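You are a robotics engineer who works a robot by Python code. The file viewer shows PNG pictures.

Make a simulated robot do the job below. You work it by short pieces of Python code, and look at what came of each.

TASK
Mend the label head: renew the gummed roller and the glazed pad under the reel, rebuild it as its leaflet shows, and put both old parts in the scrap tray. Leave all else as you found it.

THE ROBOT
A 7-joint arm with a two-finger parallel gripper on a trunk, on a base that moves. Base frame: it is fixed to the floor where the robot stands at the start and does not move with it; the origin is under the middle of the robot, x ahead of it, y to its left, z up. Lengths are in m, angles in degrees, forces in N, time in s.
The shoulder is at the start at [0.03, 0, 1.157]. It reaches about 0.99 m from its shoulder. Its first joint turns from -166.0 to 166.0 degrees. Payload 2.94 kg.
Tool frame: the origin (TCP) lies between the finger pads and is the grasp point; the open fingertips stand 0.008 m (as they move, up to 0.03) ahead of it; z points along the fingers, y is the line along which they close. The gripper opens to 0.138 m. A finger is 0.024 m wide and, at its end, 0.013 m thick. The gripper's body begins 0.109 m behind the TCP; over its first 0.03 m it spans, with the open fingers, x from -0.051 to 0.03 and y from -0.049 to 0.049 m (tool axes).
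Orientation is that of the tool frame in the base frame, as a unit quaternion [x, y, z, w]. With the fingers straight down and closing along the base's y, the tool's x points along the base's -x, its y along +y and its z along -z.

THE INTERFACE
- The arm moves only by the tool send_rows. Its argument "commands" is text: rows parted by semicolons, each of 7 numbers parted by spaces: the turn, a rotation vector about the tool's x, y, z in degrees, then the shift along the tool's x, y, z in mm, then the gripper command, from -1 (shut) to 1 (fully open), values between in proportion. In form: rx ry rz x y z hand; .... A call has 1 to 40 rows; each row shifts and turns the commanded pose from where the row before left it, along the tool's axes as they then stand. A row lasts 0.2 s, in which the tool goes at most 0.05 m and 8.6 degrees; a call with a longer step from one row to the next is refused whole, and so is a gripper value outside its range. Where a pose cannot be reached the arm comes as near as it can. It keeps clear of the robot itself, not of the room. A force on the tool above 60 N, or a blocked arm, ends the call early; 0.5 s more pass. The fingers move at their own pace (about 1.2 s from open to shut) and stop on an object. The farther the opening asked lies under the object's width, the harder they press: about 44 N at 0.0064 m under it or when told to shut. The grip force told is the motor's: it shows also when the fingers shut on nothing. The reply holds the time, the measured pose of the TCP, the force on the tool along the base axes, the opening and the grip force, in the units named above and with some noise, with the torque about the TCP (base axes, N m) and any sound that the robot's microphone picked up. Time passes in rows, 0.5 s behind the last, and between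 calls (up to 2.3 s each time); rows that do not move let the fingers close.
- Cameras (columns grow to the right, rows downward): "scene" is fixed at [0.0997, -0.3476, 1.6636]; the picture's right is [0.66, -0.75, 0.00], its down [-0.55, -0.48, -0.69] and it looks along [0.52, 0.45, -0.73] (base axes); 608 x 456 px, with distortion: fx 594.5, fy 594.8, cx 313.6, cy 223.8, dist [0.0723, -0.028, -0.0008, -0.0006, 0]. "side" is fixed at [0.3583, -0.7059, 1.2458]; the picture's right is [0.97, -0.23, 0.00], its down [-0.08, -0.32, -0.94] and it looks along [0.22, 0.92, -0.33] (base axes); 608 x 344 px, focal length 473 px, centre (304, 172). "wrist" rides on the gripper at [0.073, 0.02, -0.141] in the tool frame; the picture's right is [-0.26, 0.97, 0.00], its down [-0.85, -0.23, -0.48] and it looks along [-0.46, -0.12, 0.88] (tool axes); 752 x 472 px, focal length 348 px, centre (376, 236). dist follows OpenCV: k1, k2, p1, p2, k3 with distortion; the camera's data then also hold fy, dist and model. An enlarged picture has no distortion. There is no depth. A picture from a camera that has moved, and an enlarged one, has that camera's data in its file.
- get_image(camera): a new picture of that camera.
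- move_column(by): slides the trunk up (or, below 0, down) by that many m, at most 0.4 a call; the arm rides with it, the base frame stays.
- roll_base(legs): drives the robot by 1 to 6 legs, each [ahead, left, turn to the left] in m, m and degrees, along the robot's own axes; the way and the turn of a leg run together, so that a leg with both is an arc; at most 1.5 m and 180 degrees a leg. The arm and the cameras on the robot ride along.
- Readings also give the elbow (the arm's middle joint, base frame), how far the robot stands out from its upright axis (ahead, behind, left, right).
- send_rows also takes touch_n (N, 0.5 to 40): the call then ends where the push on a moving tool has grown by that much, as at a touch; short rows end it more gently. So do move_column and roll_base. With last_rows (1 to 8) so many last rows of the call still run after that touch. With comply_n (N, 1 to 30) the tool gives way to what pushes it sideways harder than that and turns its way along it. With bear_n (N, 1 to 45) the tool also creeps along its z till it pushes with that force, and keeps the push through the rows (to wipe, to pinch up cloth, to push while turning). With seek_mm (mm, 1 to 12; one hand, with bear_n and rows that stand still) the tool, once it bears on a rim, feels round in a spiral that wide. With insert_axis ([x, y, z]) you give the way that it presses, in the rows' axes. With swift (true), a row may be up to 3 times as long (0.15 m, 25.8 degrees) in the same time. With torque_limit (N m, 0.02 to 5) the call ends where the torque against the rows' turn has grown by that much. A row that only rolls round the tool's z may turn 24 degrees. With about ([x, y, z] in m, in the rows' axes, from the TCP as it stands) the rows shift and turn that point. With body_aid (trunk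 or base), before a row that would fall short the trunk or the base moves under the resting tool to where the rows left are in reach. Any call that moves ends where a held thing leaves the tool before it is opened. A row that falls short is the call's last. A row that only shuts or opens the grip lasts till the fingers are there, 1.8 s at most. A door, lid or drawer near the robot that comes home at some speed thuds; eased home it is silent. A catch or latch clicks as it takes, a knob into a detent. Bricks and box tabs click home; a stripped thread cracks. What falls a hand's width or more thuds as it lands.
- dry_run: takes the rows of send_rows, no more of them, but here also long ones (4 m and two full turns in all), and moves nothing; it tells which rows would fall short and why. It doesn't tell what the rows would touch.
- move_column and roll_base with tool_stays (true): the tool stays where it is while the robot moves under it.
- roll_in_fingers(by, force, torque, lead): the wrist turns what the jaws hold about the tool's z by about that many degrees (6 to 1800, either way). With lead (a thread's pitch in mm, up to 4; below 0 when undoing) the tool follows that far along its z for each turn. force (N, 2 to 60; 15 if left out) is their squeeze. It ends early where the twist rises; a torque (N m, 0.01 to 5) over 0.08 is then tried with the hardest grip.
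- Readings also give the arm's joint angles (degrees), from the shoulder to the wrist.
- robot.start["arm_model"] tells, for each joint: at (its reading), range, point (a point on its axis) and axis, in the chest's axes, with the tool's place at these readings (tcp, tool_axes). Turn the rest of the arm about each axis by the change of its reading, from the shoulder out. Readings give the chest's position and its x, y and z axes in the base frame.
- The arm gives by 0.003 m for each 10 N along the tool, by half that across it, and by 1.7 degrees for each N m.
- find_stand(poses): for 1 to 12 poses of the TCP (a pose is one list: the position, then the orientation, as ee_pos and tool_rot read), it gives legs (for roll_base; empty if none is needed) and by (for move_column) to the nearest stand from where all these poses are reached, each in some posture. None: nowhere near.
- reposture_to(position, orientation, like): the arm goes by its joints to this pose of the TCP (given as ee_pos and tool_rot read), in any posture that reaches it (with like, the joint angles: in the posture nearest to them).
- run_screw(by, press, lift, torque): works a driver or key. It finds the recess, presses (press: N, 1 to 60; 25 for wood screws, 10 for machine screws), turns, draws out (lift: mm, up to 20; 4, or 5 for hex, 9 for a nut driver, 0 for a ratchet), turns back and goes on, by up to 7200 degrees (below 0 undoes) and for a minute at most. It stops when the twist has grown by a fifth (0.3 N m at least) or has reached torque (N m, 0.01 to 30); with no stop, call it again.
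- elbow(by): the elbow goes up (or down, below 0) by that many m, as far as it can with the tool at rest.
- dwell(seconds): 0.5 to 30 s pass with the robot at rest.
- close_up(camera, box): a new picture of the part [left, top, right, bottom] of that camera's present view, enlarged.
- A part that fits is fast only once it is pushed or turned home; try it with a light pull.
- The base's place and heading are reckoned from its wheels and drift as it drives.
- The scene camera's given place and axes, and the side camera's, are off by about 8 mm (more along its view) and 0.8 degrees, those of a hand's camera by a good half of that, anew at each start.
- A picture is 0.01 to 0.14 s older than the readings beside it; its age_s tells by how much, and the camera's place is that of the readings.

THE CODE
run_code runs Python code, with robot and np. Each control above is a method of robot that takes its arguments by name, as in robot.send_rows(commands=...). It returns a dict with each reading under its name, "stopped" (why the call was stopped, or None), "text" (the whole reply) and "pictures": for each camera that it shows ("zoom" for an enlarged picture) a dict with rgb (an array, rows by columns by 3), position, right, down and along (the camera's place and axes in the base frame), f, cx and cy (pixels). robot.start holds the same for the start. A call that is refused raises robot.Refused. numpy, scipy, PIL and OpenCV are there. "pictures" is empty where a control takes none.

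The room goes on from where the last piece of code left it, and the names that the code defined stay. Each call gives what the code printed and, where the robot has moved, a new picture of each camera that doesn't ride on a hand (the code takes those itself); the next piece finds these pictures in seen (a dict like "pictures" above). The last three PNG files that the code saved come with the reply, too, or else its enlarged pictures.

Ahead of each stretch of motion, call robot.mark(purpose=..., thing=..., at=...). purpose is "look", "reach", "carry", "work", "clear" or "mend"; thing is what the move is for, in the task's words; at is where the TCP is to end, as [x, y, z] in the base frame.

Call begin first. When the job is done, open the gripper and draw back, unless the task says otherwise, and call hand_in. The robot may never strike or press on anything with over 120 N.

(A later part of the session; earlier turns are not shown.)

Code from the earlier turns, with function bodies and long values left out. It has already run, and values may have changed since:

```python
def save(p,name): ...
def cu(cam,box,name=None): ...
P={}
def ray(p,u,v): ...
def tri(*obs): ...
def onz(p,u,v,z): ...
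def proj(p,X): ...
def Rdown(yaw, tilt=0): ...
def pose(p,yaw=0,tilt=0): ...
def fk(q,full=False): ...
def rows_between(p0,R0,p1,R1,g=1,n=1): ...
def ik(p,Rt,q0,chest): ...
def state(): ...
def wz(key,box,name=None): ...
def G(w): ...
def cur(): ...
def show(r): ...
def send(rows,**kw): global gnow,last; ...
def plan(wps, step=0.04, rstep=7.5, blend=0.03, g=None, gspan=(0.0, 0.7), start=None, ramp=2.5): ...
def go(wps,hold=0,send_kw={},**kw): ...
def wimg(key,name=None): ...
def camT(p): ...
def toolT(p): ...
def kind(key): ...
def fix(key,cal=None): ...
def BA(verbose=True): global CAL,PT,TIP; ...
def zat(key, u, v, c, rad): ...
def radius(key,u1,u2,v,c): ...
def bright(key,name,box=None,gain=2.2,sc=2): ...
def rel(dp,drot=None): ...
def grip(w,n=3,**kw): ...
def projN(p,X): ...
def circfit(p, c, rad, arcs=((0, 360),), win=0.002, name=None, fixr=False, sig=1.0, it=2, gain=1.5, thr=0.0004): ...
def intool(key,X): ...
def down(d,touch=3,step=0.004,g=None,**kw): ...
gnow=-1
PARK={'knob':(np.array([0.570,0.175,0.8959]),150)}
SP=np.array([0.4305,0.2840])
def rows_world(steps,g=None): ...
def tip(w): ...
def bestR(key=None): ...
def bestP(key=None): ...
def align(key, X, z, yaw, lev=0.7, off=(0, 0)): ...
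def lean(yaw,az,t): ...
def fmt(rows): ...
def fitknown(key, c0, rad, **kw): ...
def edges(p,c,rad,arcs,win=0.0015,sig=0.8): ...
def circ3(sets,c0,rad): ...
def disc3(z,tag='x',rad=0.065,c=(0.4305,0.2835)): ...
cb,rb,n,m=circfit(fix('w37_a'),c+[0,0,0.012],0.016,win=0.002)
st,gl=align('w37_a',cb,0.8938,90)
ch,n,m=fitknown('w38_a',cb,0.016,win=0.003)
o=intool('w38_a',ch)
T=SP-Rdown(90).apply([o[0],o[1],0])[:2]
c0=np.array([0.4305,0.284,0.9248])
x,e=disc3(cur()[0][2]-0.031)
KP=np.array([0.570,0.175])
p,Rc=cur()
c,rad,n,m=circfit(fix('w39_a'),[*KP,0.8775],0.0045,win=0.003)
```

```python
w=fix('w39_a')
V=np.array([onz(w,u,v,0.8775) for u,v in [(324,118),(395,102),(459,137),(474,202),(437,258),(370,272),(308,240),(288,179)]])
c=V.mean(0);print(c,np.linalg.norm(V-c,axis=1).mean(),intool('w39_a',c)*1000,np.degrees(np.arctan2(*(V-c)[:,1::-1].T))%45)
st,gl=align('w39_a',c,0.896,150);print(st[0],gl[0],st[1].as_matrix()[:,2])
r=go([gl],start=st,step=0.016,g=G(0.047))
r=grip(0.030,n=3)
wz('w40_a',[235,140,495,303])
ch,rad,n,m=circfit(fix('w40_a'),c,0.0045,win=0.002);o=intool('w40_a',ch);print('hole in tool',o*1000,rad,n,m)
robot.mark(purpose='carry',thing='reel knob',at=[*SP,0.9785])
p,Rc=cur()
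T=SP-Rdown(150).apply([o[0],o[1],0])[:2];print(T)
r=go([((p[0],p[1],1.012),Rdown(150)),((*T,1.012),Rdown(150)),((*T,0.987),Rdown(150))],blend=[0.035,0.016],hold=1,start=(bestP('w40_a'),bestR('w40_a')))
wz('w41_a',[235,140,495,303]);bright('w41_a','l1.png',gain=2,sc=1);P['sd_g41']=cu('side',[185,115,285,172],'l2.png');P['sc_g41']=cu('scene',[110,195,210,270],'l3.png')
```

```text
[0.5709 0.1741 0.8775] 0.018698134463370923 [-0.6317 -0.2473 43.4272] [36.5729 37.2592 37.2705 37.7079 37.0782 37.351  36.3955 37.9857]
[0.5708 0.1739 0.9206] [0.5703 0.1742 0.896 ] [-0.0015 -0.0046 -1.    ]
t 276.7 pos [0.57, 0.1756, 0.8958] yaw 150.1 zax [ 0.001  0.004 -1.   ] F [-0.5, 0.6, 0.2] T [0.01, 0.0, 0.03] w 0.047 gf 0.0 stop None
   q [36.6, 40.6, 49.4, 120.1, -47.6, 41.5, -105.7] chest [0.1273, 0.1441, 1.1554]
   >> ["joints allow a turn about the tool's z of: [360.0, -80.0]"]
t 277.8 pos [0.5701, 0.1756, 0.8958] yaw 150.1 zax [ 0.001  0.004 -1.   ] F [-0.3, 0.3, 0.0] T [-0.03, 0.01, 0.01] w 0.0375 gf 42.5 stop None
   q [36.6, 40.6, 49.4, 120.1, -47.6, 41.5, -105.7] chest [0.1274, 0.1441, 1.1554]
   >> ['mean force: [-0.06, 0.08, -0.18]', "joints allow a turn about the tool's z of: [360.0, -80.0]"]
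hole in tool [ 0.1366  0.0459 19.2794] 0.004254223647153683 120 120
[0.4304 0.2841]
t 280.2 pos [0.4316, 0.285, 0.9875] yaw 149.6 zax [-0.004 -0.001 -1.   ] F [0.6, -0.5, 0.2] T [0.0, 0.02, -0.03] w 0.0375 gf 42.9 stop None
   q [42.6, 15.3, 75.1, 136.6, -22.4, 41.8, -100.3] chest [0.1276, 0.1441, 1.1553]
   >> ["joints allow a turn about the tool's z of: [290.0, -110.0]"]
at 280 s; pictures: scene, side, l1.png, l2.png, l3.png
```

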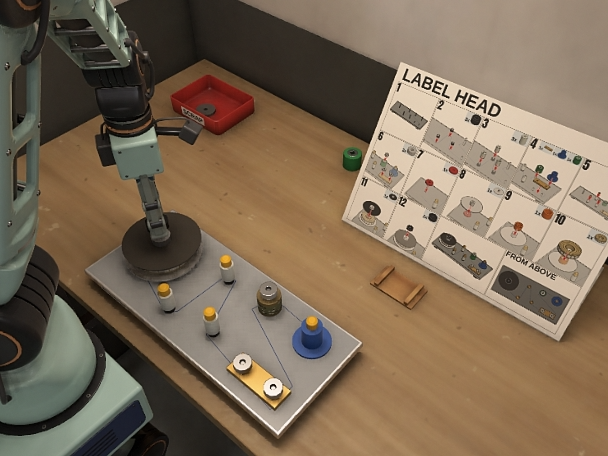

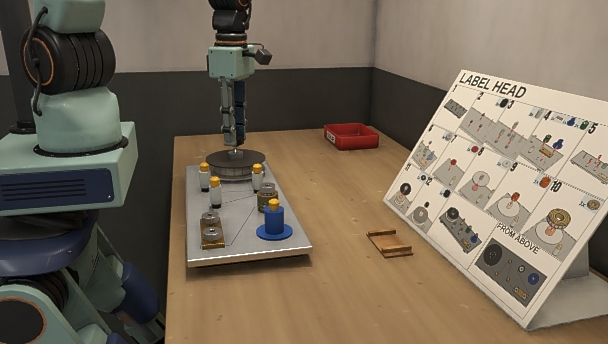

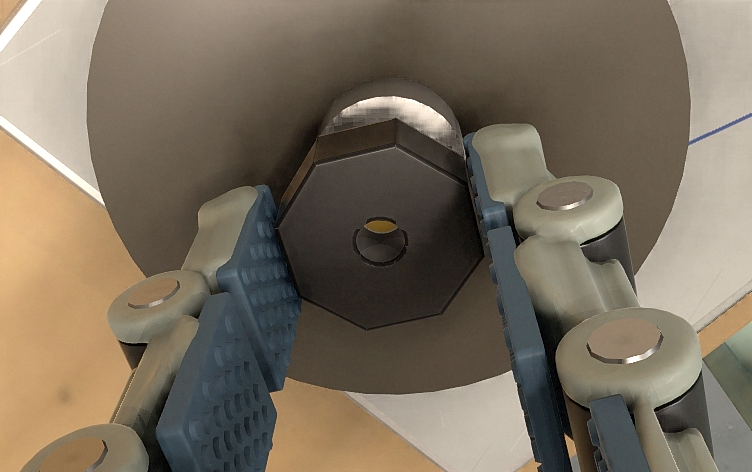

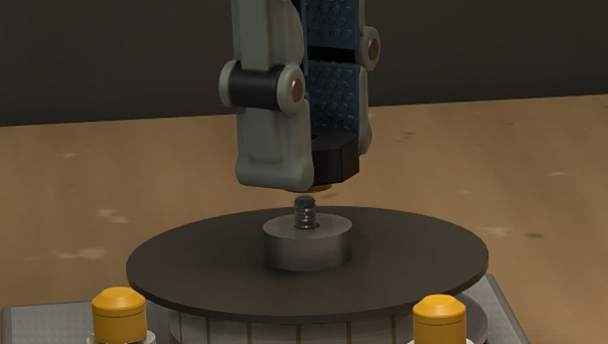

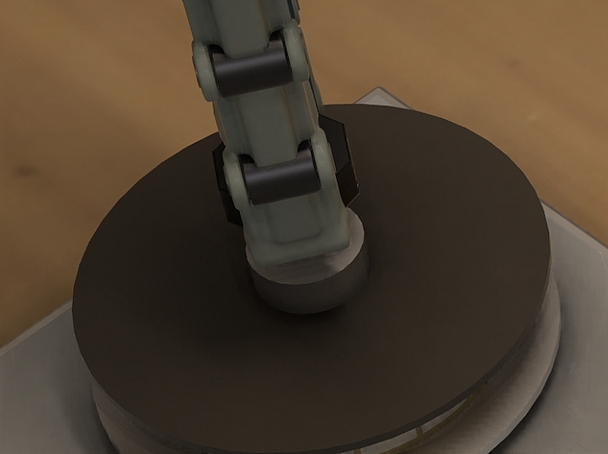

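```python
for k in ['w4_a','w5_a','w6_a','w7_a','w41_a']:
    cc,n,m=fitknown(k,[*SP,0.924],0.0649,win=0.003)
    zk={'w4_a':0.9543,'w5_a':0.9556,'w6_a':0.9591,'w7_a':0.964,'w41_a':0.9684}[k]-0.9246+cc[2]
    ch,rad,n2,m2=circfit(fix(k),[cc[0],cc[1],zk],0.0045,win=0.002)
    print(k,cc,'cover in tool',intool(k,cc)*1000,'hole',intool(k,ch)*1000,round(rad,4),n2,'hole-cover world',(ch-cc)*1000)
```

```text
w4_a [0.43   0.2847 0.9235] cover in tool [-1.0102 -0.1203 49.5494] hole [-1.5533 -0.0362 19.8457] 0.0046 96 hole-cover world [ 0.7208 -0.0135 29.7   ]
w5_a [0.4305 0.2846 0.9223] cover in tool [-0.2111 -0.2113 50.2665] hole [ 0.1476 -0.0374 19.2669] 0.0045 101 hole-cover world [ 0.0683 -0.359  31.    ]
w6_a [0.4305 0.2847 0.9241] cover in tool [-0.2739 -0.1427 54.4949] hole [-0.3355 -0.0779 19.9941] 0.0049 104 hole-cover world [ 0.0763 -0.2372 34.5   ]
w7_a [0.4309 0.2831 0.9232] cover in tool [-1.8359  0.2143 59.5345] hole [-2.1729 -0.1179 20.1344] 0.0047 108 hole-cover world [-0.3965 -0.2712 39.4   ]
w41_a [0.4305 0.2846 0.9232] cover in tool [-0.1553  1.0968 64.2798] hole [-0.5072 -0.0927 20.477 ] 0.0043 89 hole-cover world [ 0.4517  1.2582 43.8   ]
at 280 s; pictures: none, as the robot has not moved
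```

```python
r=send(rows_world([[-0.0009,-0.001,-0.001]]+[[0,0,-0.002]]*7),touch_n=4)
wz('w42_a',[235,140,495,303]);bright('w42_a','l1.png',gain=2,sc=1);P['sd_g42']=cu('side',[185,115,285,172],'l2.png')
def knobchk(k,dz):
    cc,n,m=fitknown(k,[*SP,0.924],0.0649,win=0.003)
    ch,rad,n2,m2=circfit(fix(k),[cc[0],cc[1],cc[2]+dz],0.0045,win=0.002)
    print(k,cc,'cover in tool',intool(k,cc)*1000,'hole',intool(k,ch)*1000,round(rad,4),n2,'hole-cover world',(ch-cc)*1000)
knobchk('w42_a',cur()[0][2]-0.0195-0.9236)
```

```text
t 282.0 pos [0.4301, 0.2821, 0.9794] yaw 149.5 zax [-0.002  0.001 -1.   ] F [-0.8, 0.1, 0.1] T [0.06, -0.05, 0.02] w 0.0375 gf 42.8 stop stopped in row 7: the force on the tool changed by as much as was asked; the commanded pose now lies on the row's line, as far along as the tool got
   q [40.2, 16.4, 72.6, 137.5, -24.5, 40.2, -98.5] chest [0.1274, 0.144, 1.1552]
   >> ["joints allow a turn about the tool's z of: [290.0, -110.0]", "stopped in row 7: the force on the tool changed by as much as was asked; the commanded pose now lies on the row's line, as far along as the tool got"]
w42_a [0.4303 0.2842 0.9234] cover in tool [ 0.3902 -0.5497 55.1045] hole [ 0.5533  0.1746 18.8037] 0.0043 98 hole-cover world [-0.2154 -0.7485 36.3   ]
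at 282 s; pictures: scene, side, l1.png, l2.png
```

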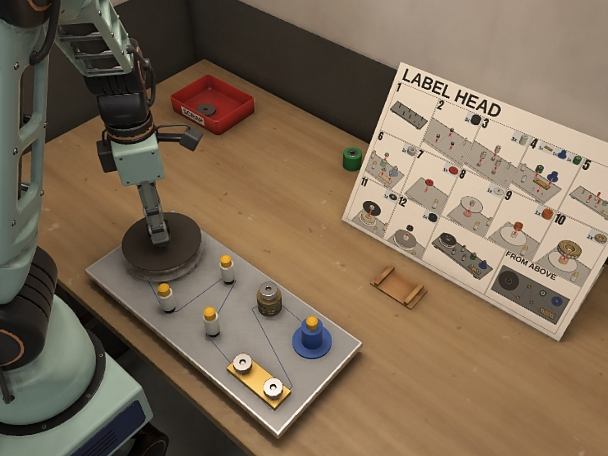

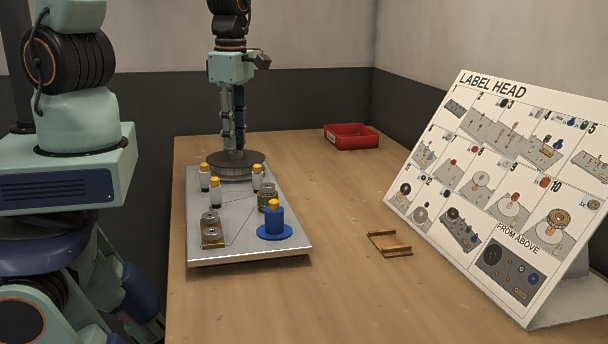

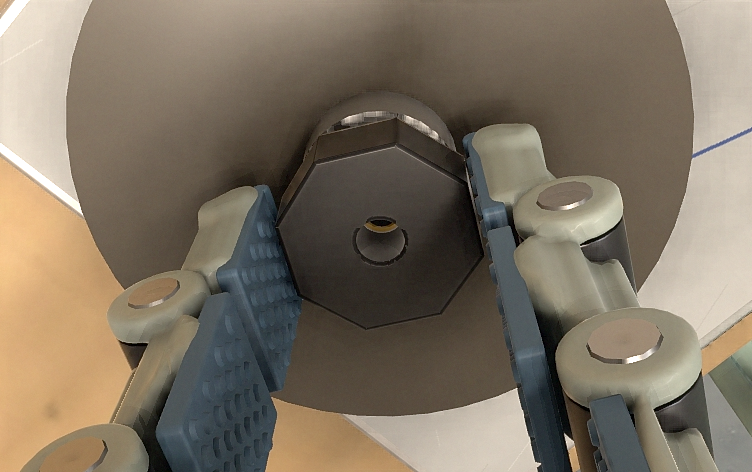

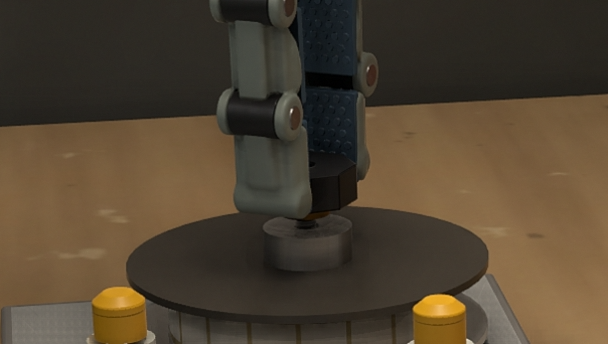

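```python
robot.mark(purpose='work',thing='reel knob',at=[*SP,0.973])
v=cur()[1].inv().apply([0,0.0006,0])*1000
rows=[[0,0,0,v[0],v[1],0,gnow]]+[[0,0,a,0,0,0,gnow] for a in [6,12]+[18]*11+[9]]
r=send(rows,bear_n=5,torque_limit=0.3)
wz('w43_a',[235,140,495,303]);bright('w43_a','l1.png',gain=2,sc=1);P['sd_g43']=cu('side',[185,115,285,172],'l2.png')
knobchk('w43_a',cur()[0][2]-0.0195-0.9236)
```

```text
t 285.6 pos [0.431, 0.2836, 0.9784] yaw -75.2 zax [ 0.004 -0.001 -1.   ] F [-0.2, -0.4, 5.3] T [0.0, 0.0, 0.02] w 0.0375 gf 43.0 stop None
   q [0.9, 6.6, 28.9, 137.6, -5.5, 36.7, 107.8] chest [0.1271, 0.1439, 1.1553]
   >> ["joints allow a turn about the tool's z of: [70.0, -340.0]"]
w43_a [0.4316 0.2834 0.9238] cover in tool [-0.2673  0.4553 54.3444] hole [ 0.2117  0.0799 19.045 ] 0.0049 99 hole-cover world [-0.4526  0.3504 35.3   ]
at 286 s; pictures: scene, side, l1.png, l2.png
```

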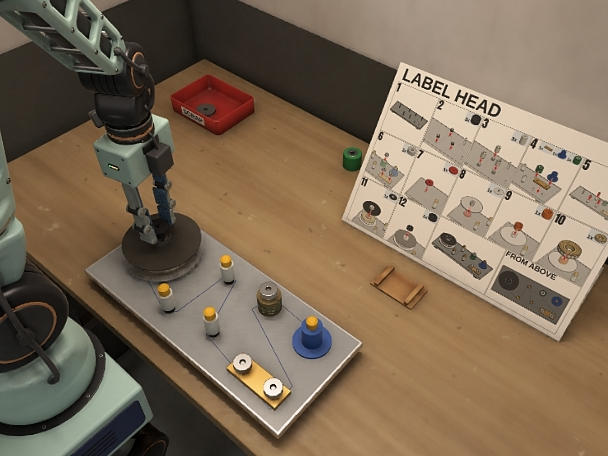

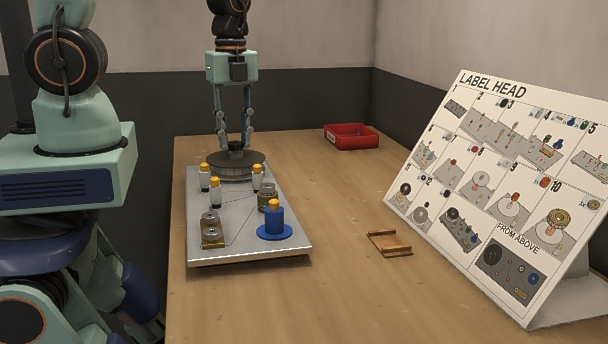

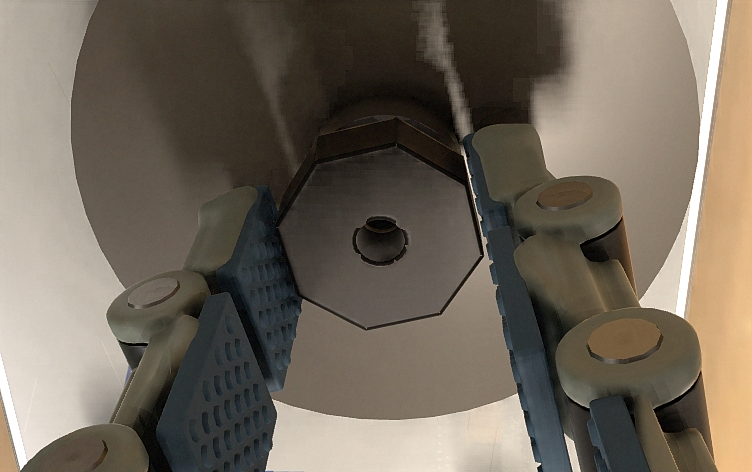

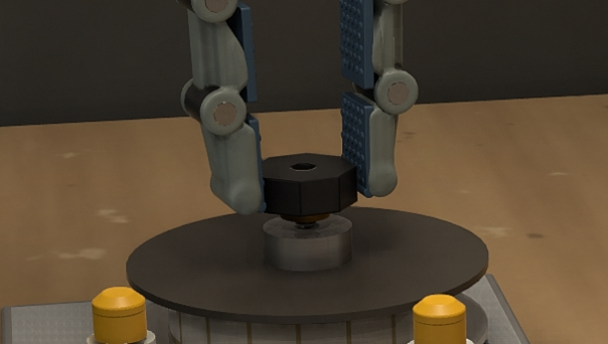

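```python
r=robot.roll_in_fingers(by=1620,force=20,torque=0.6,lead=1.25);last=r;show(r);gnow=G(r['width'])
wz('w44_a',[235,140,495,303]);bright('w44_a','l1.png',gain=2,sc=1);P['sd_g44']=cu('side',[185,115,285,172],'l2.png')
```

```text
t 353.4 pos [0.4304, 0.2837, 0.9735] yaw -125.1 zax [ 0.004  0.005 -1.   ] F [-0.9, 0.6, 0.3] T [0.01, -0.01, 0.0] w 0.0551 gf 0.1 stop None
   q [-23.8, 6.2, 3.1, 138.0, -0.4, 35.6, 152.4] chest [0.1274, 0.1441, 1.1553]
   >> ['mean force: [0.01, -0.01, -0.39]', 'fingers rolled: 1130.0', 'strokes: 7']
at 353 s; pictures: scene, side, l1.png, l2.png
```

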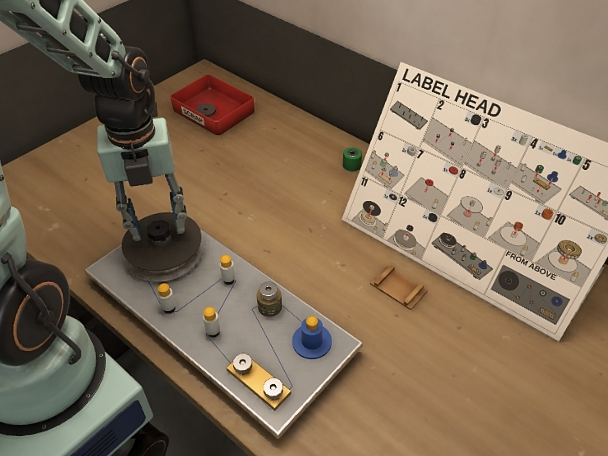

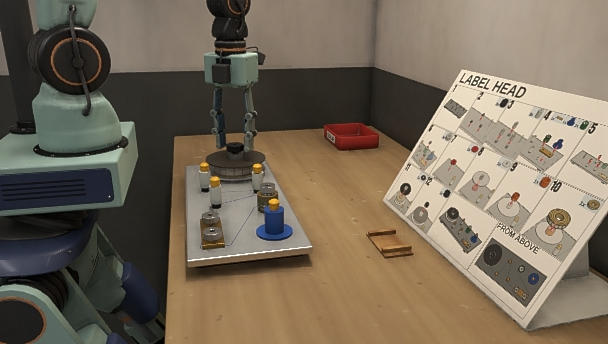

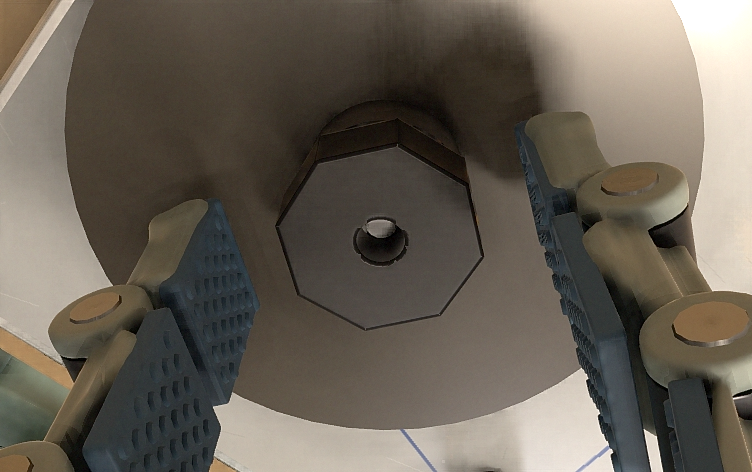

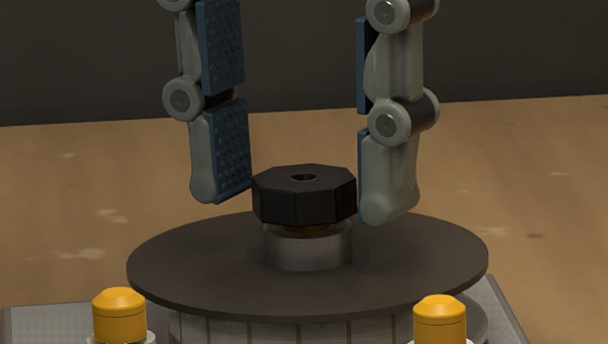

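```python
r=robot.roll_in_fingers(by=450,force=20,torque=0.6,lead=1.25);last=r;show(r);gnow=G(r['width'])
wz('w45_a',[235,140,495,303]);bright('w45_a','l1.png',gain=2,sc=1);P['sd_g45']=cu('side',[185,115,285,172],'l2.png')
```

```text
t 383.8 pos [0.4313, 0.2846, 0.9739] yaw 40.7 zax [-0.003  0.003 -1.   ] F [-0.1, 0.2, -0.2] T [0.01, 0.03, -0.01] w 0.0556 gf 0.1 stop the twist at the wrist rose to the torque asked for
   q [-10.0, 6.8, 17.2, 137.7, -2.9, 35.8, -11.0] chest [0.1274, 0.1441, 1.1553]
   >> ['mean force: [-0.05, -0.17, -0.26]', 'fingers rolled: 183.0', 'strokes: 4', 'stopped: the twist at the wrist rose to the torque asked for']
at 384 s; pictures: scene, side, l1.png, l2.png
```

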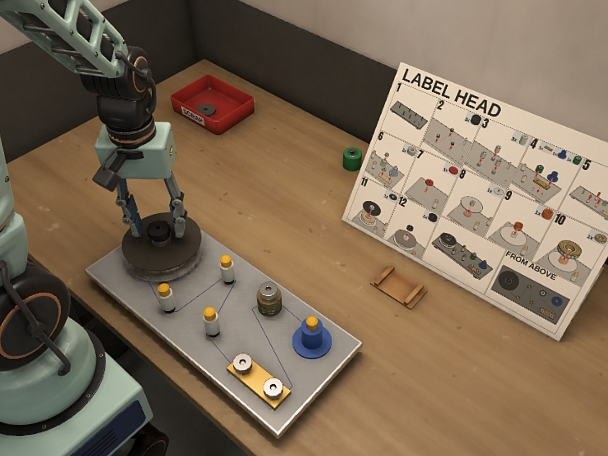

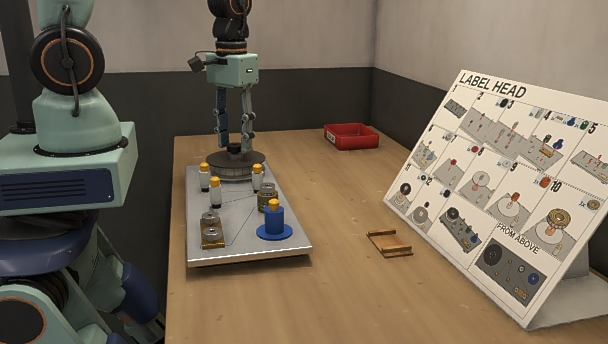

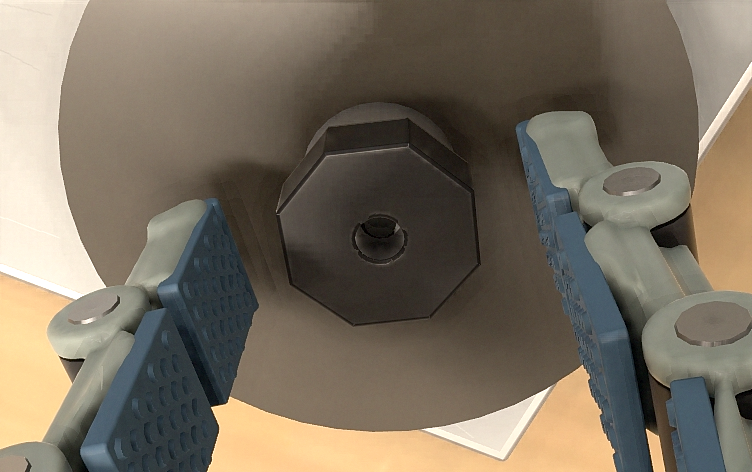

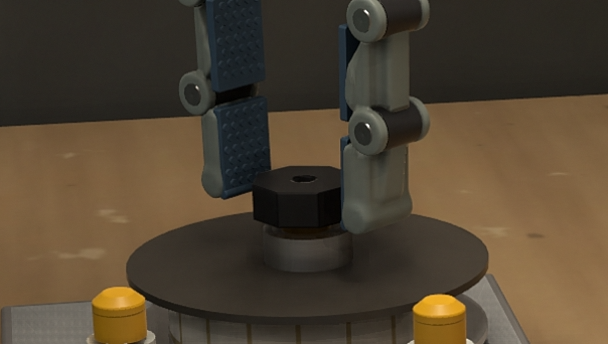

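```python
NP2=PT['nut'][:2].copy();print(NP2)
robot.mark(purpose='reach',thing='roller nut',at=[*NP2,0.956])
p,Rc=cur()
r=go([((p[0],p[1],1.025),Rc),((*NP2,1.02),Rdown(0)),((*NP2,0.98),Rdown(0))],blend=[0.025,0.03],g=G(0.046),gspan=(0.35,0.85),hold=1)
wz('w46_a',[255,140,495,291],'l1.png');P['sd_g46']=cu('side',[220,162,320,219],'l2.png');P['sd_k2']=cu('side',[190,135,290,192],'l3.png')
c,rad,n,m=circfit(fix('w46_a'),[*NP2,0.9371],0.0135,win=0.003);print(c,rad,n,m,intool('w46_a',c)*1000)
```

```text
[0.4692 0.0716]
t 386.2 pos [0.4677, 0.0714, 0.9792] yaw 0.1 zax [ 0.002  0.004 -1.   ] F [-0.7, 0.2, -0.1] T [-0.02, -0.02, -0.03] w 0.0457 gf 0.0 stop None
   q [10.9, 7.0, -3.0, 135.5, 1.1, 37.4, -14.6] chest [0.1273, 0.1441, 1.1553]
   >> ["joints allow a turn about the tool's z of: [190.0, -160.0]"]
[0.4688 0.0712 0.9371] 0.01340039654462029 88 115 [-1.1209  0.0903 41.7803]
at 386 s; pictures: scene, side, l1.png, l2.png, l3.png
```

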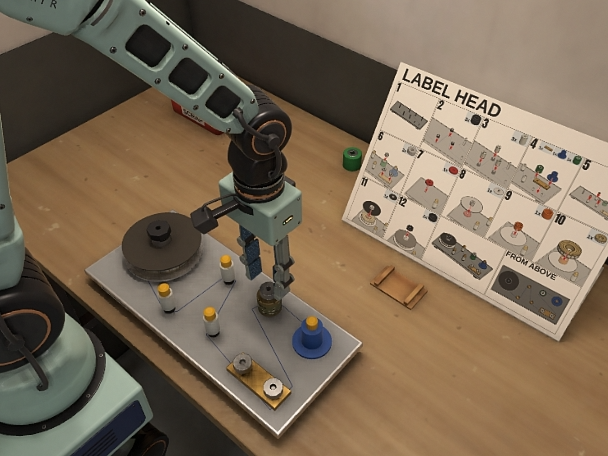

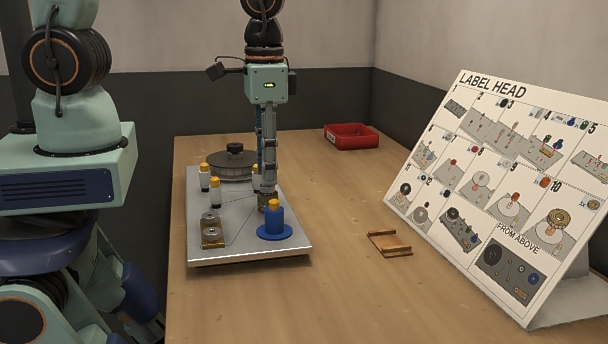

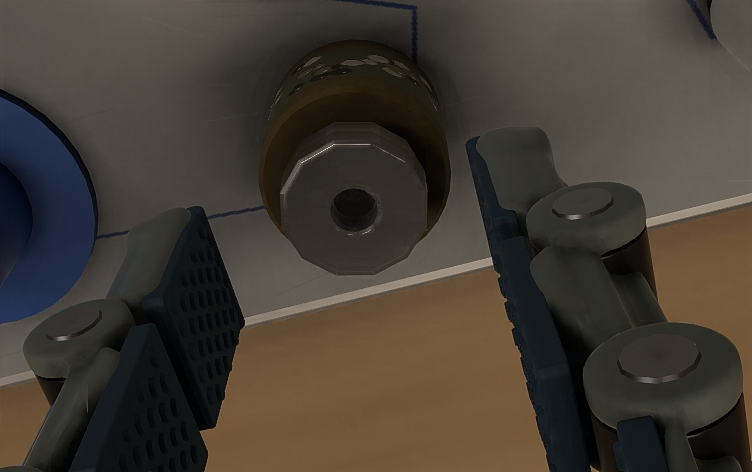

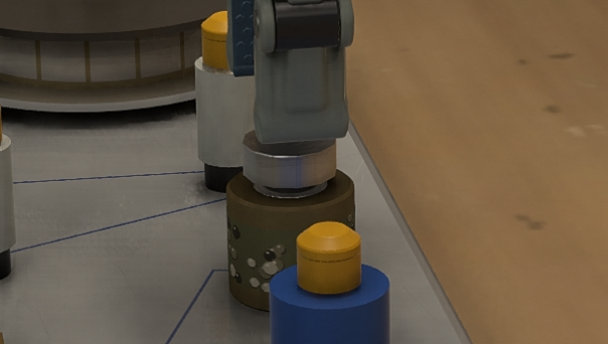

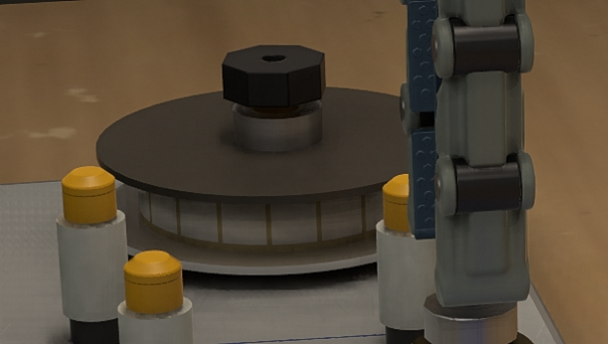

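```python
X,e=tri((fix('sc_roll'),264,142),(fix('sd_roll'),290,77));print(X,e)
w=fix('w46_a')
V=np.array([onz(w,u,v,0.9375) for u,v in [(301,165),(332,144),(371,143),(406,162),(426,194),(427,230),(408,260),(375,275),(336,275),(302,256),(282,226),(282,192)]])
c=V.mean(0);print(c,np.linalg.norm(V-c,axis=1).mean(),intool('w46_a',c)*1000,np.degrees(np.arctan2(*(V-c)[:,1::-1].T))%30)
a0=np.degrees(np.angle(np.mean(np.exp(12j*np.arctan2(*(V-c)[:,1::-1].T)))))/12
yaw=(a0+15+15)%30-15;print(a0,yaw)
st,gl=align('w46_a',c,0.9565,yaw);print(st[0],gl[0],st[1].as_matrix()[:,2])
r=go([gl],start=st,step=0.014,g=G(0.038))
r=grip(0.023,n=3)
wz('w47_a',[255,140,495,291],'l1.png');P['sd_g47']=cu('side',[220,162,320,219],'l2.png')
```

```text
[0.4692 0.0717 0.937 ] [0.0, 0.0]
[0.4687 0.0714 0.9375] 0.013584310244991564 [-1.0111  0.2442 41.3806] [ 1.6878  1.8142  2.2651  1.2394  0.1091 29.7669  0.6532  1.827   0.5073
 28.4155 28.0104 29.1586]
0.4621595403594627 -14.537840459640538
[0.4677 0.0712 0.979 ] [0.4688 0.0716 0.9565] [ 0.0025  0.0041 -1.    ]
t 387.8 pos [0.4698, 0.0718, 0.9565] yaw -14.8 zax [-0.004  0.001 -1.   ] F [-0.1, 0.0, -0.6] T [0.03, 0.0, 0.0] w 0.0378 gf 0.1 stop None
   q [8.9, 10.8, -4.7, 136.0, 1.6, 33.4, 0.1] chest [0.1274, 0.1441, 1.1553]
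   >> ["joints allow a turn about the tool's z of: [230.0, -240.0]"]
t 389.0 pos [0.4698, 0.0712, 0.9559] yaw -14.9 zax [-0.004  0.001 -1.   ] F [0.1, -0.7, 0.0] T [0.03, -0.03, -0.04] w 0.0267 gf 20.7 stop None
   q [9.0, 10.8, -4.8, 136.0, 1.6, 33.4, 0.1] chest [0.1273, 0.144, 1.1553]
   >> ['mean force: [-0.52, -1.16, -0.1]', "joints allow a turn about the tool's z of: [230.0, -240.0]"]
at 389 s; pictures: scene, side, l1.png, l2.png
```

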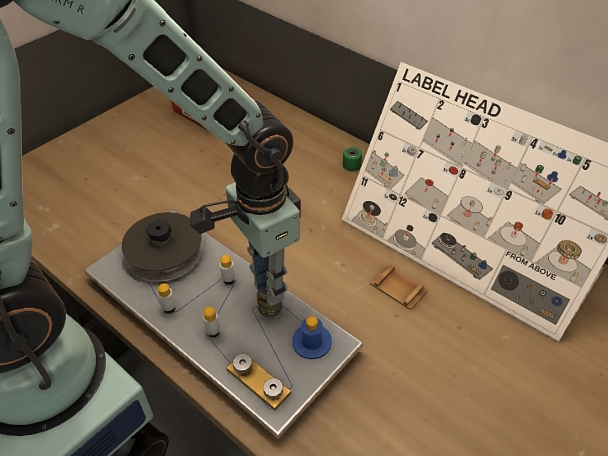

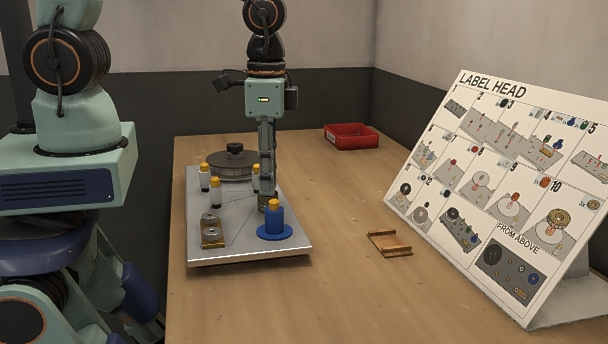

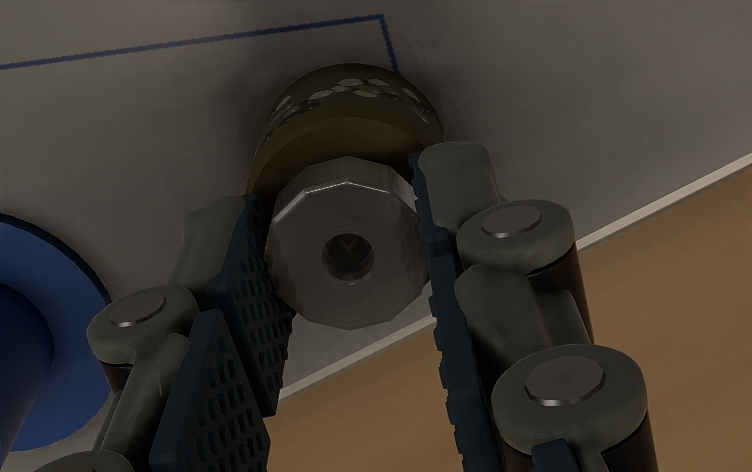

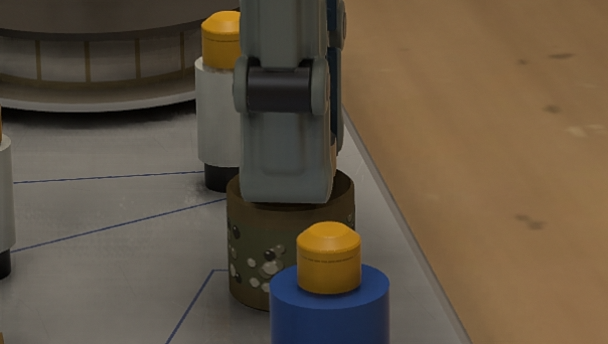

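```python
ch,rad,n,m=circfit(fix('w47_a'),[*NP2,0.9372],0.0043,win=0.0015);print(intool('w47_a',ch)*1000,rad,n,m)
robot.mark(purpose='work',thing='roller nut',at=[*NP2,0.965])
r=robot.roll_in_fingers(by=-1800,force=20,torque=1.0,lead=-1.25);last=r;show(r)
wz('w48_a',[255,140,495,291],'l1.png');P['sd_g48']=cu('side',[220,162,320,219],'l2.png')
```

```text
[ 1.1054  0.0885 18.4683] 0.0042963946312746994 115 120
t 460.2 pos [0.4684, 0.0734, 0.9589] yaw -154.3 zax [ 0.007 -0.015 -1.   ] F [-0.4, -0.3, -0.1] T [0.0, 0.02, 0.02] w 0.0402 gf 0.1 stop None
   q [80.4, 32.5, 78.3, 136.7, -47.8, 46.6, -172.9] chest [0.1265, 0.1448, 1.1562]
   >> ['mean force: [0.02, 0.18, -0.04]', 'fingers rolled: -1120.0', 'strokes: 7']
at 460 s; pictures: scene, side, l1.png, l2.png
```

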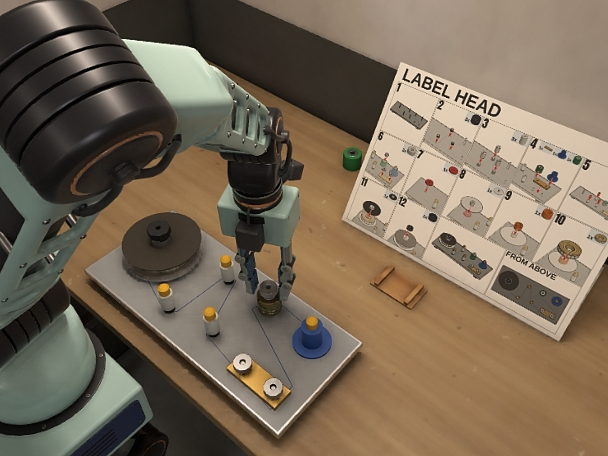

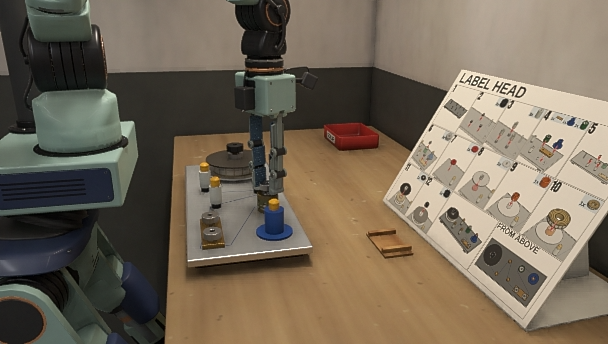

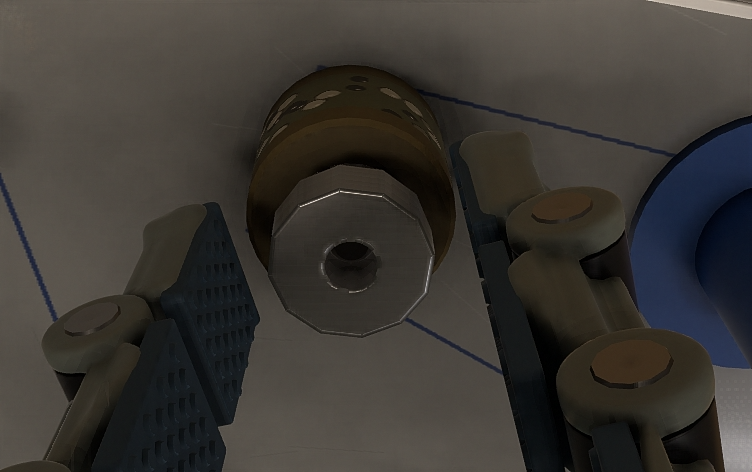

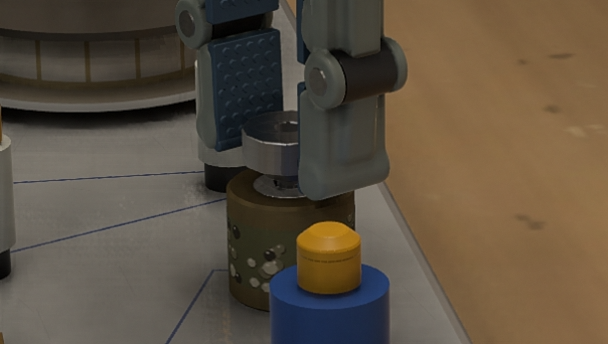

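```python
print(last['elbow'])
r=robot.roll_in_fingers(by=-900,force=20,torque=1.0,lead=-1.25);last=r;show(r)
wz('w49_a',[255,140,495,291],'l1.png');P['sd_g49']=cu('side',[220,162,320,219],'l2.png')
```

```text
[0.2237, -0.0478, 1.4575]
t 488.0 pos [0.4677, 0.0727, 0.9658] yaw -154.3 zax [ 0.007 -0.011 -1.   ] F [-0.4, 0.1, 0.1] T [0.0, 0.0, -0.03] w 0.026 gf 43.6 stop it has come off its thread and is still held
   q [83.2, 37.9, 83.4, 136.4, -52.0, 51.8, -168.9] chest [0.1265, 0.1448, 1.1566]
   >> ['fingers rolled: -360.0', 'strokes: 3', 'stopped: it has come off its thread and is still held']
at 488 s; pictures: scene, side, l1.png, l2.png
```

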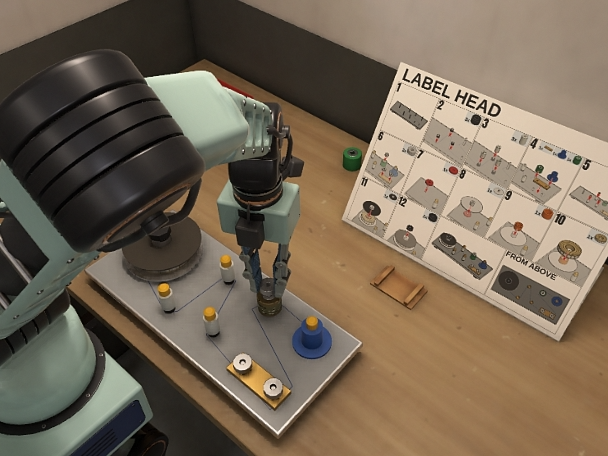

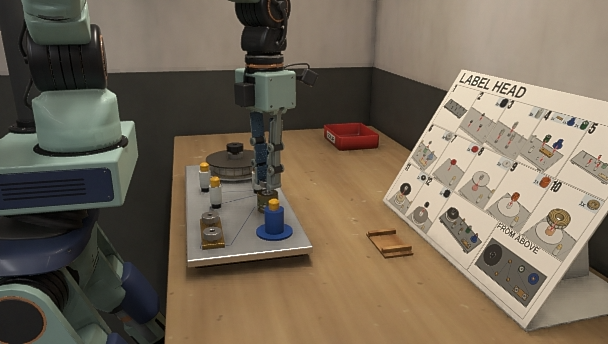

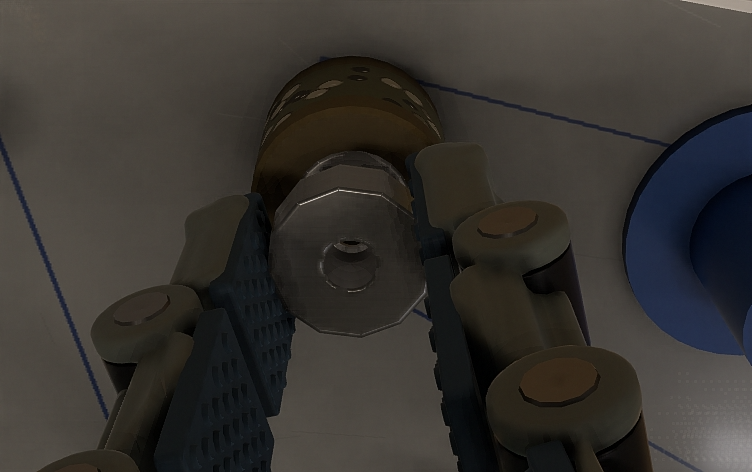

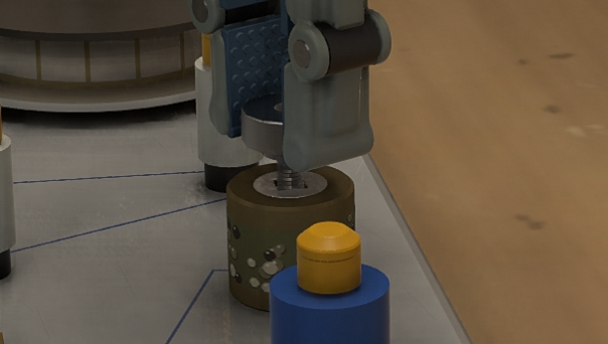

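```python
gnow=-1
p,Rc=cur()
robot.mark(purpose='carry',thing='roller nut',at=[0.575,0.15,0.894])
r=go([(p+[0,0,0.04],Rc),((0.575,0.15,1.005),Rdown(150)),((0.575,0.15,0.902),Rdown(135))],blend=[0.02,0.04])
r=down(0.014)
PARK['nut']=(cur()[0],135)
P['sc_old2']=cu('scene',[225,265,325,340],'l1.png');P['sd_old2']=cu('side',[220,172,320,229],'l2.png')
```

```text
t 491.3 pos [0.5752, 0.1507, 0.903] yaw 135.2 zax [ 0.    -0.004 -1.   ] F [-1.1, 0.6, -0.5] T [0.03, 0.0, -0.03] w 0.026 gf 43.6 stop None
   q [41.4, 41.3, 51.6, 119.3, -49.0, 43.6, -93.2] chest [0.1265, 0.1448, 1.1563]
   >> ["joints allow a turn about the tool's z of: [360.0, -90.0]"]
t 492.7 pos [0.5764, 0.1493, 0.8915] yaw 135.3 zax [ 0.001 -0.003 -1.   ] F [0.2, -1.4, -0.1] T [0.02, 0.01, 0.02] w 0.026 gf 43.6 stop stopped in row 4: the force on the tool changed by as much as was asked; the commanded pose now lies on the row's line, as far along as the tool got
   q [40.4, 42.4, 50.2, 119.3, -50.2, 42.5, -92.4] chest [0.1264, 0.1448, 1.1563]
   >> ["joints allow a turn about the tool's z of: [360.0, -90.0]", "stopped in row 4: the force on the tool changed by as much as was asked; the commanded pose now lies on the row's line, as far along as the tool got"]
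at 493 s; pictures: scene, side, l1.png, l2.png
```

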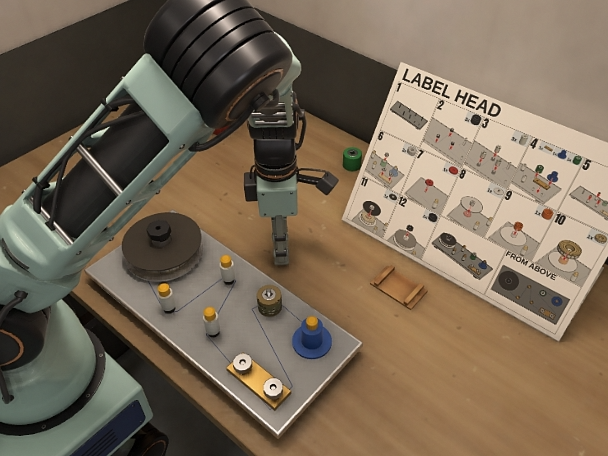

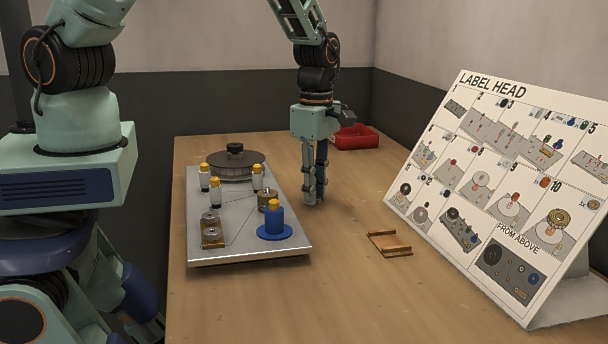

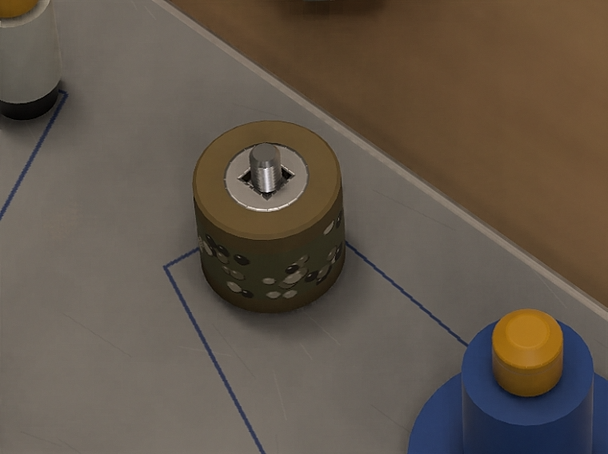

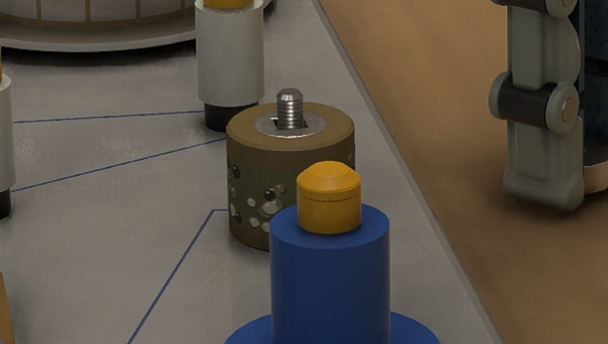

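```python
robot.mark(purpose='clear',thing='roller nut',at=[0.576,0.15,0.96])
r=grip(0.044,n=2)
robot.mark(purpose='reach',thing='gummed roller',at=[*NP2,0.933])
p,Rc=cur()
r=go([((p[0],p[1],1.0),Rc),((*NP2,1.0),Rdown(93)),((*NP2,0.963),Rdown(90))],blend=[0.035,0.02],g=G(0.056),gspan=(0.3,0.85),hold=1)
wz('w50_a',[255,140,495,291],'l1.png');wz('w50_b',[325,170,415,226],'l2.png')
c,rad,n,m=circfit(fix('w50_a'),[*NP2,0.9215],0.0187,win=0.003,arcs=((-40,220),));print(c,rad,n,m,intool('w50_a',c)*1000)
c1,rad,n,m=circfit(fix('w50_b'),c,0.0103,win=0.002);print(c1,rad,n,m,intool('w50_a',c1)*1000)
```

```text
t 493.7 pos [0.5764, 0.1494, 0.8915] yaw 135.3 zax [ 0.001 -0.003 -1.   ] F [-0.3, 0.1, 1.0] T [-0.01, 0.01, 0.01] w 0.044 gf 0.1 stop None
   q [40.4, 42.4, 50.2, 119.3, -50.2, 42.5, -92.4] chest [0.1265, 0.1448, 1.1563]
   >> ['mean force: [-0.03, -0.03, -0.06]', "joints allow a turn about the tool's z of: [360.0, -90.0]"]
t 496.5 pos [0.4674, 0.0717, 0.9628] yaw 90.2 zax [-0.     0.006 -1.   ] F [1.0, 0.8, -0.2] T [0.02, -0.04, 0.03] w 0.0551 gf 0.1 stop None
   q [67.8, 17.4, 59.2, 136.2, -24.6, 37.2, -79.7] chest [0.1265, 0.1448, 1.1564]
   >> ["joints allow a turn about the tool's z of: [270.0, -130.0]"]
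[0.4686 0.0718 0.9215] 0.018914187157831667 79 83 [ 1.2997 -0.6113 41.2288]
[0.4687 0.0724 0.9215] 0.010271919772214986 108 120 [ 0.7419 -0.7082 41.2306]
at 497 s; pictures: scene, side, l1.png, l2.png
```

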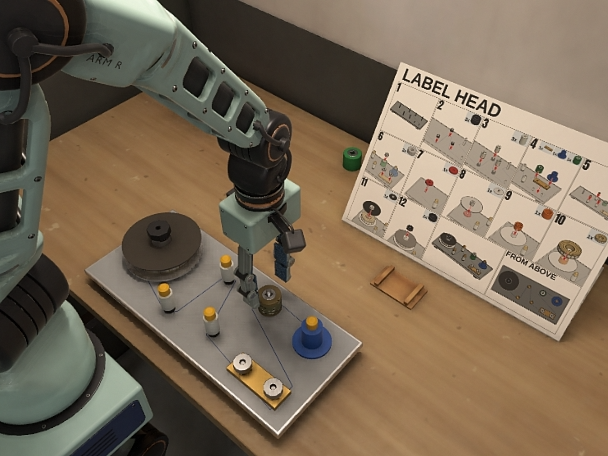

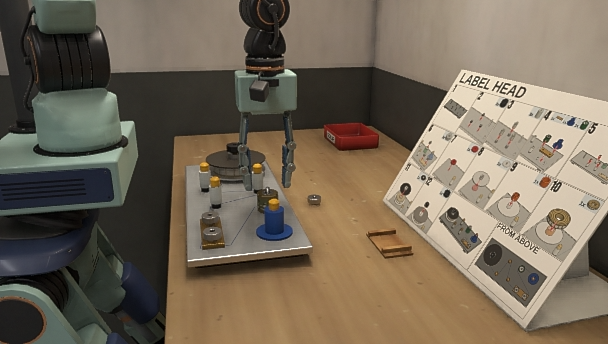

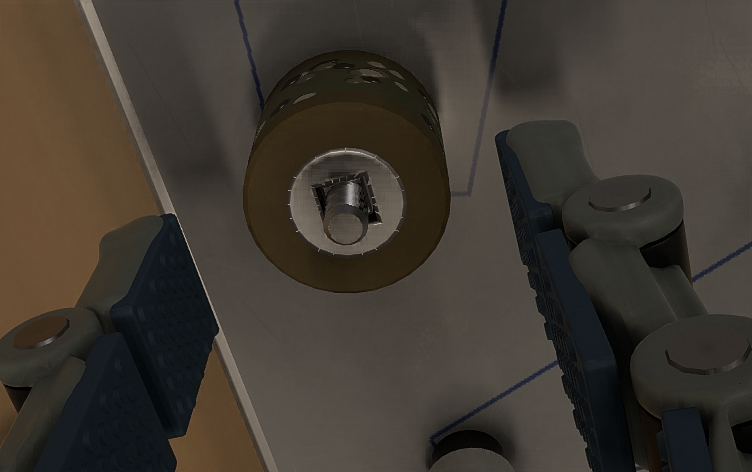

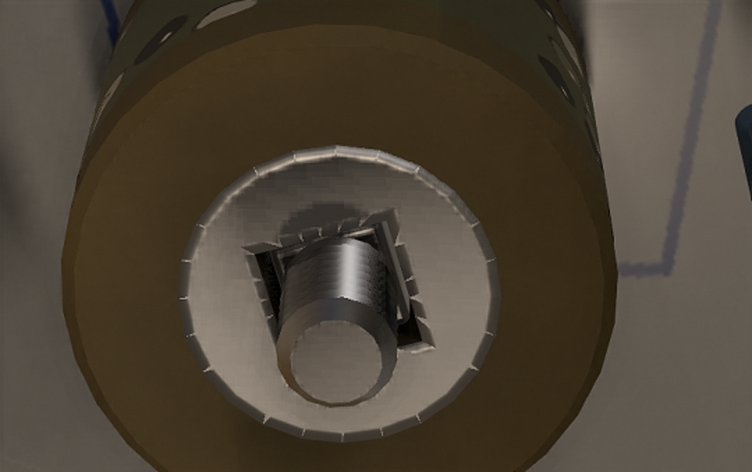

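```python
w=fix('w50_b');V=np.array([onz(w,u,v,0.9218) for u,v in [(243,247),(396,208),(435,349)]]);print(V,np.degrees(np.arctan2(*np.diff(V,axis=0)[:,1::-1].T)),np.linalg.norm(np.diff(V,axis=0),axis=1))
st,gl=align('w50_a',(c+c1)/2,0.933,90);print(st[0],gl[0],st[1].as_matrix()[:,2])
r=go([gl],start=st,step=0.016,g=G(0.048))
r=grip(0.032,n=3)
wz('w51_a',[255,160,495,311],'l1.png')
robot.mark(purpose='carry',thing='gummed roller',at=[0.787,0.518,0.907])
F=np.array(last['wrist_force'])
r=send(rows_world([[np.clip(F[0],-4,4)*0.00015,0,0.002]]+[[0,0,0.0048]]*11),touch_n=12)
P['sd_g51']=cu('side',[220,162,320,219],'l2.png');P['sc_g51']=cu('scene',[225,255,325,330],'l3.png')
```

```text
[[0.4739 0.0671 0.9218]
 [0.4632 0.0669 0.9218]
 [0.4632 0.0776 0.9218]] [-179.066    89.9472] [0.0107 0.0107]
[0.4676 0.0723 0.9628] [0.4683 0.0715 0.933 ] [ 0.0016  0.0044 -1.    ]
t 498.1 pos [0.4704, 0.0709, 0.9345] yaw 89.8 zax [-0.003 -0.003 -1.   ] F [-0.5, 0.6, -0.1] T [-0.02, -0.01, 0.02] w 0.0478 gf 0.1 stop None
   q [60.1, 22.1, 51.7, 136.7, -32.6, 33.7, -72.1] chest [0.1264, 0.1449, 1.1564]
   >> ["joints allow a turn about the tool's z of: [340.0, -130.0]"]
t 499.3 pos [0.4687, 0.0706, 0.9341] yaw 89.8 zax [-0.006 -0.003 -1.   ] F [-0.8, -0.5, 0.1] T [-0.05, 0.01, 0.02] w 0.0377 gf 25.5 stop None
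   q [60.3, 21.9, 51.9, 136.8, -32.4, 33.9, -72.3] chest [0.1264, 0.1448, 1.1564]
   >> ['mean force: [-1.05, -0.02, 0.15]', "joints allow a turn about the tool's z of: [340.0, -130.0]"]
t 502.2 pos [0.4696, 0.07, 0.9872] yaw 89.8 zax [-0.006 -0.003 -1.   ] F [0.5, 0.2, -0.6] T [0.02, 0.01, 0.01] w 0.0377 gf 25.4 stop None
   q [72.8, 13.7, 64.2, 134.4, -19.1, 41.4, -84.2] chest [0.1265, 0.1447, 1.156]
   >> ["joints allow a turn about the tool's z of: [270.0, -130.0]"]
at 502 s; pictures: scene, side, l1.png, l2.png, l3.png
```

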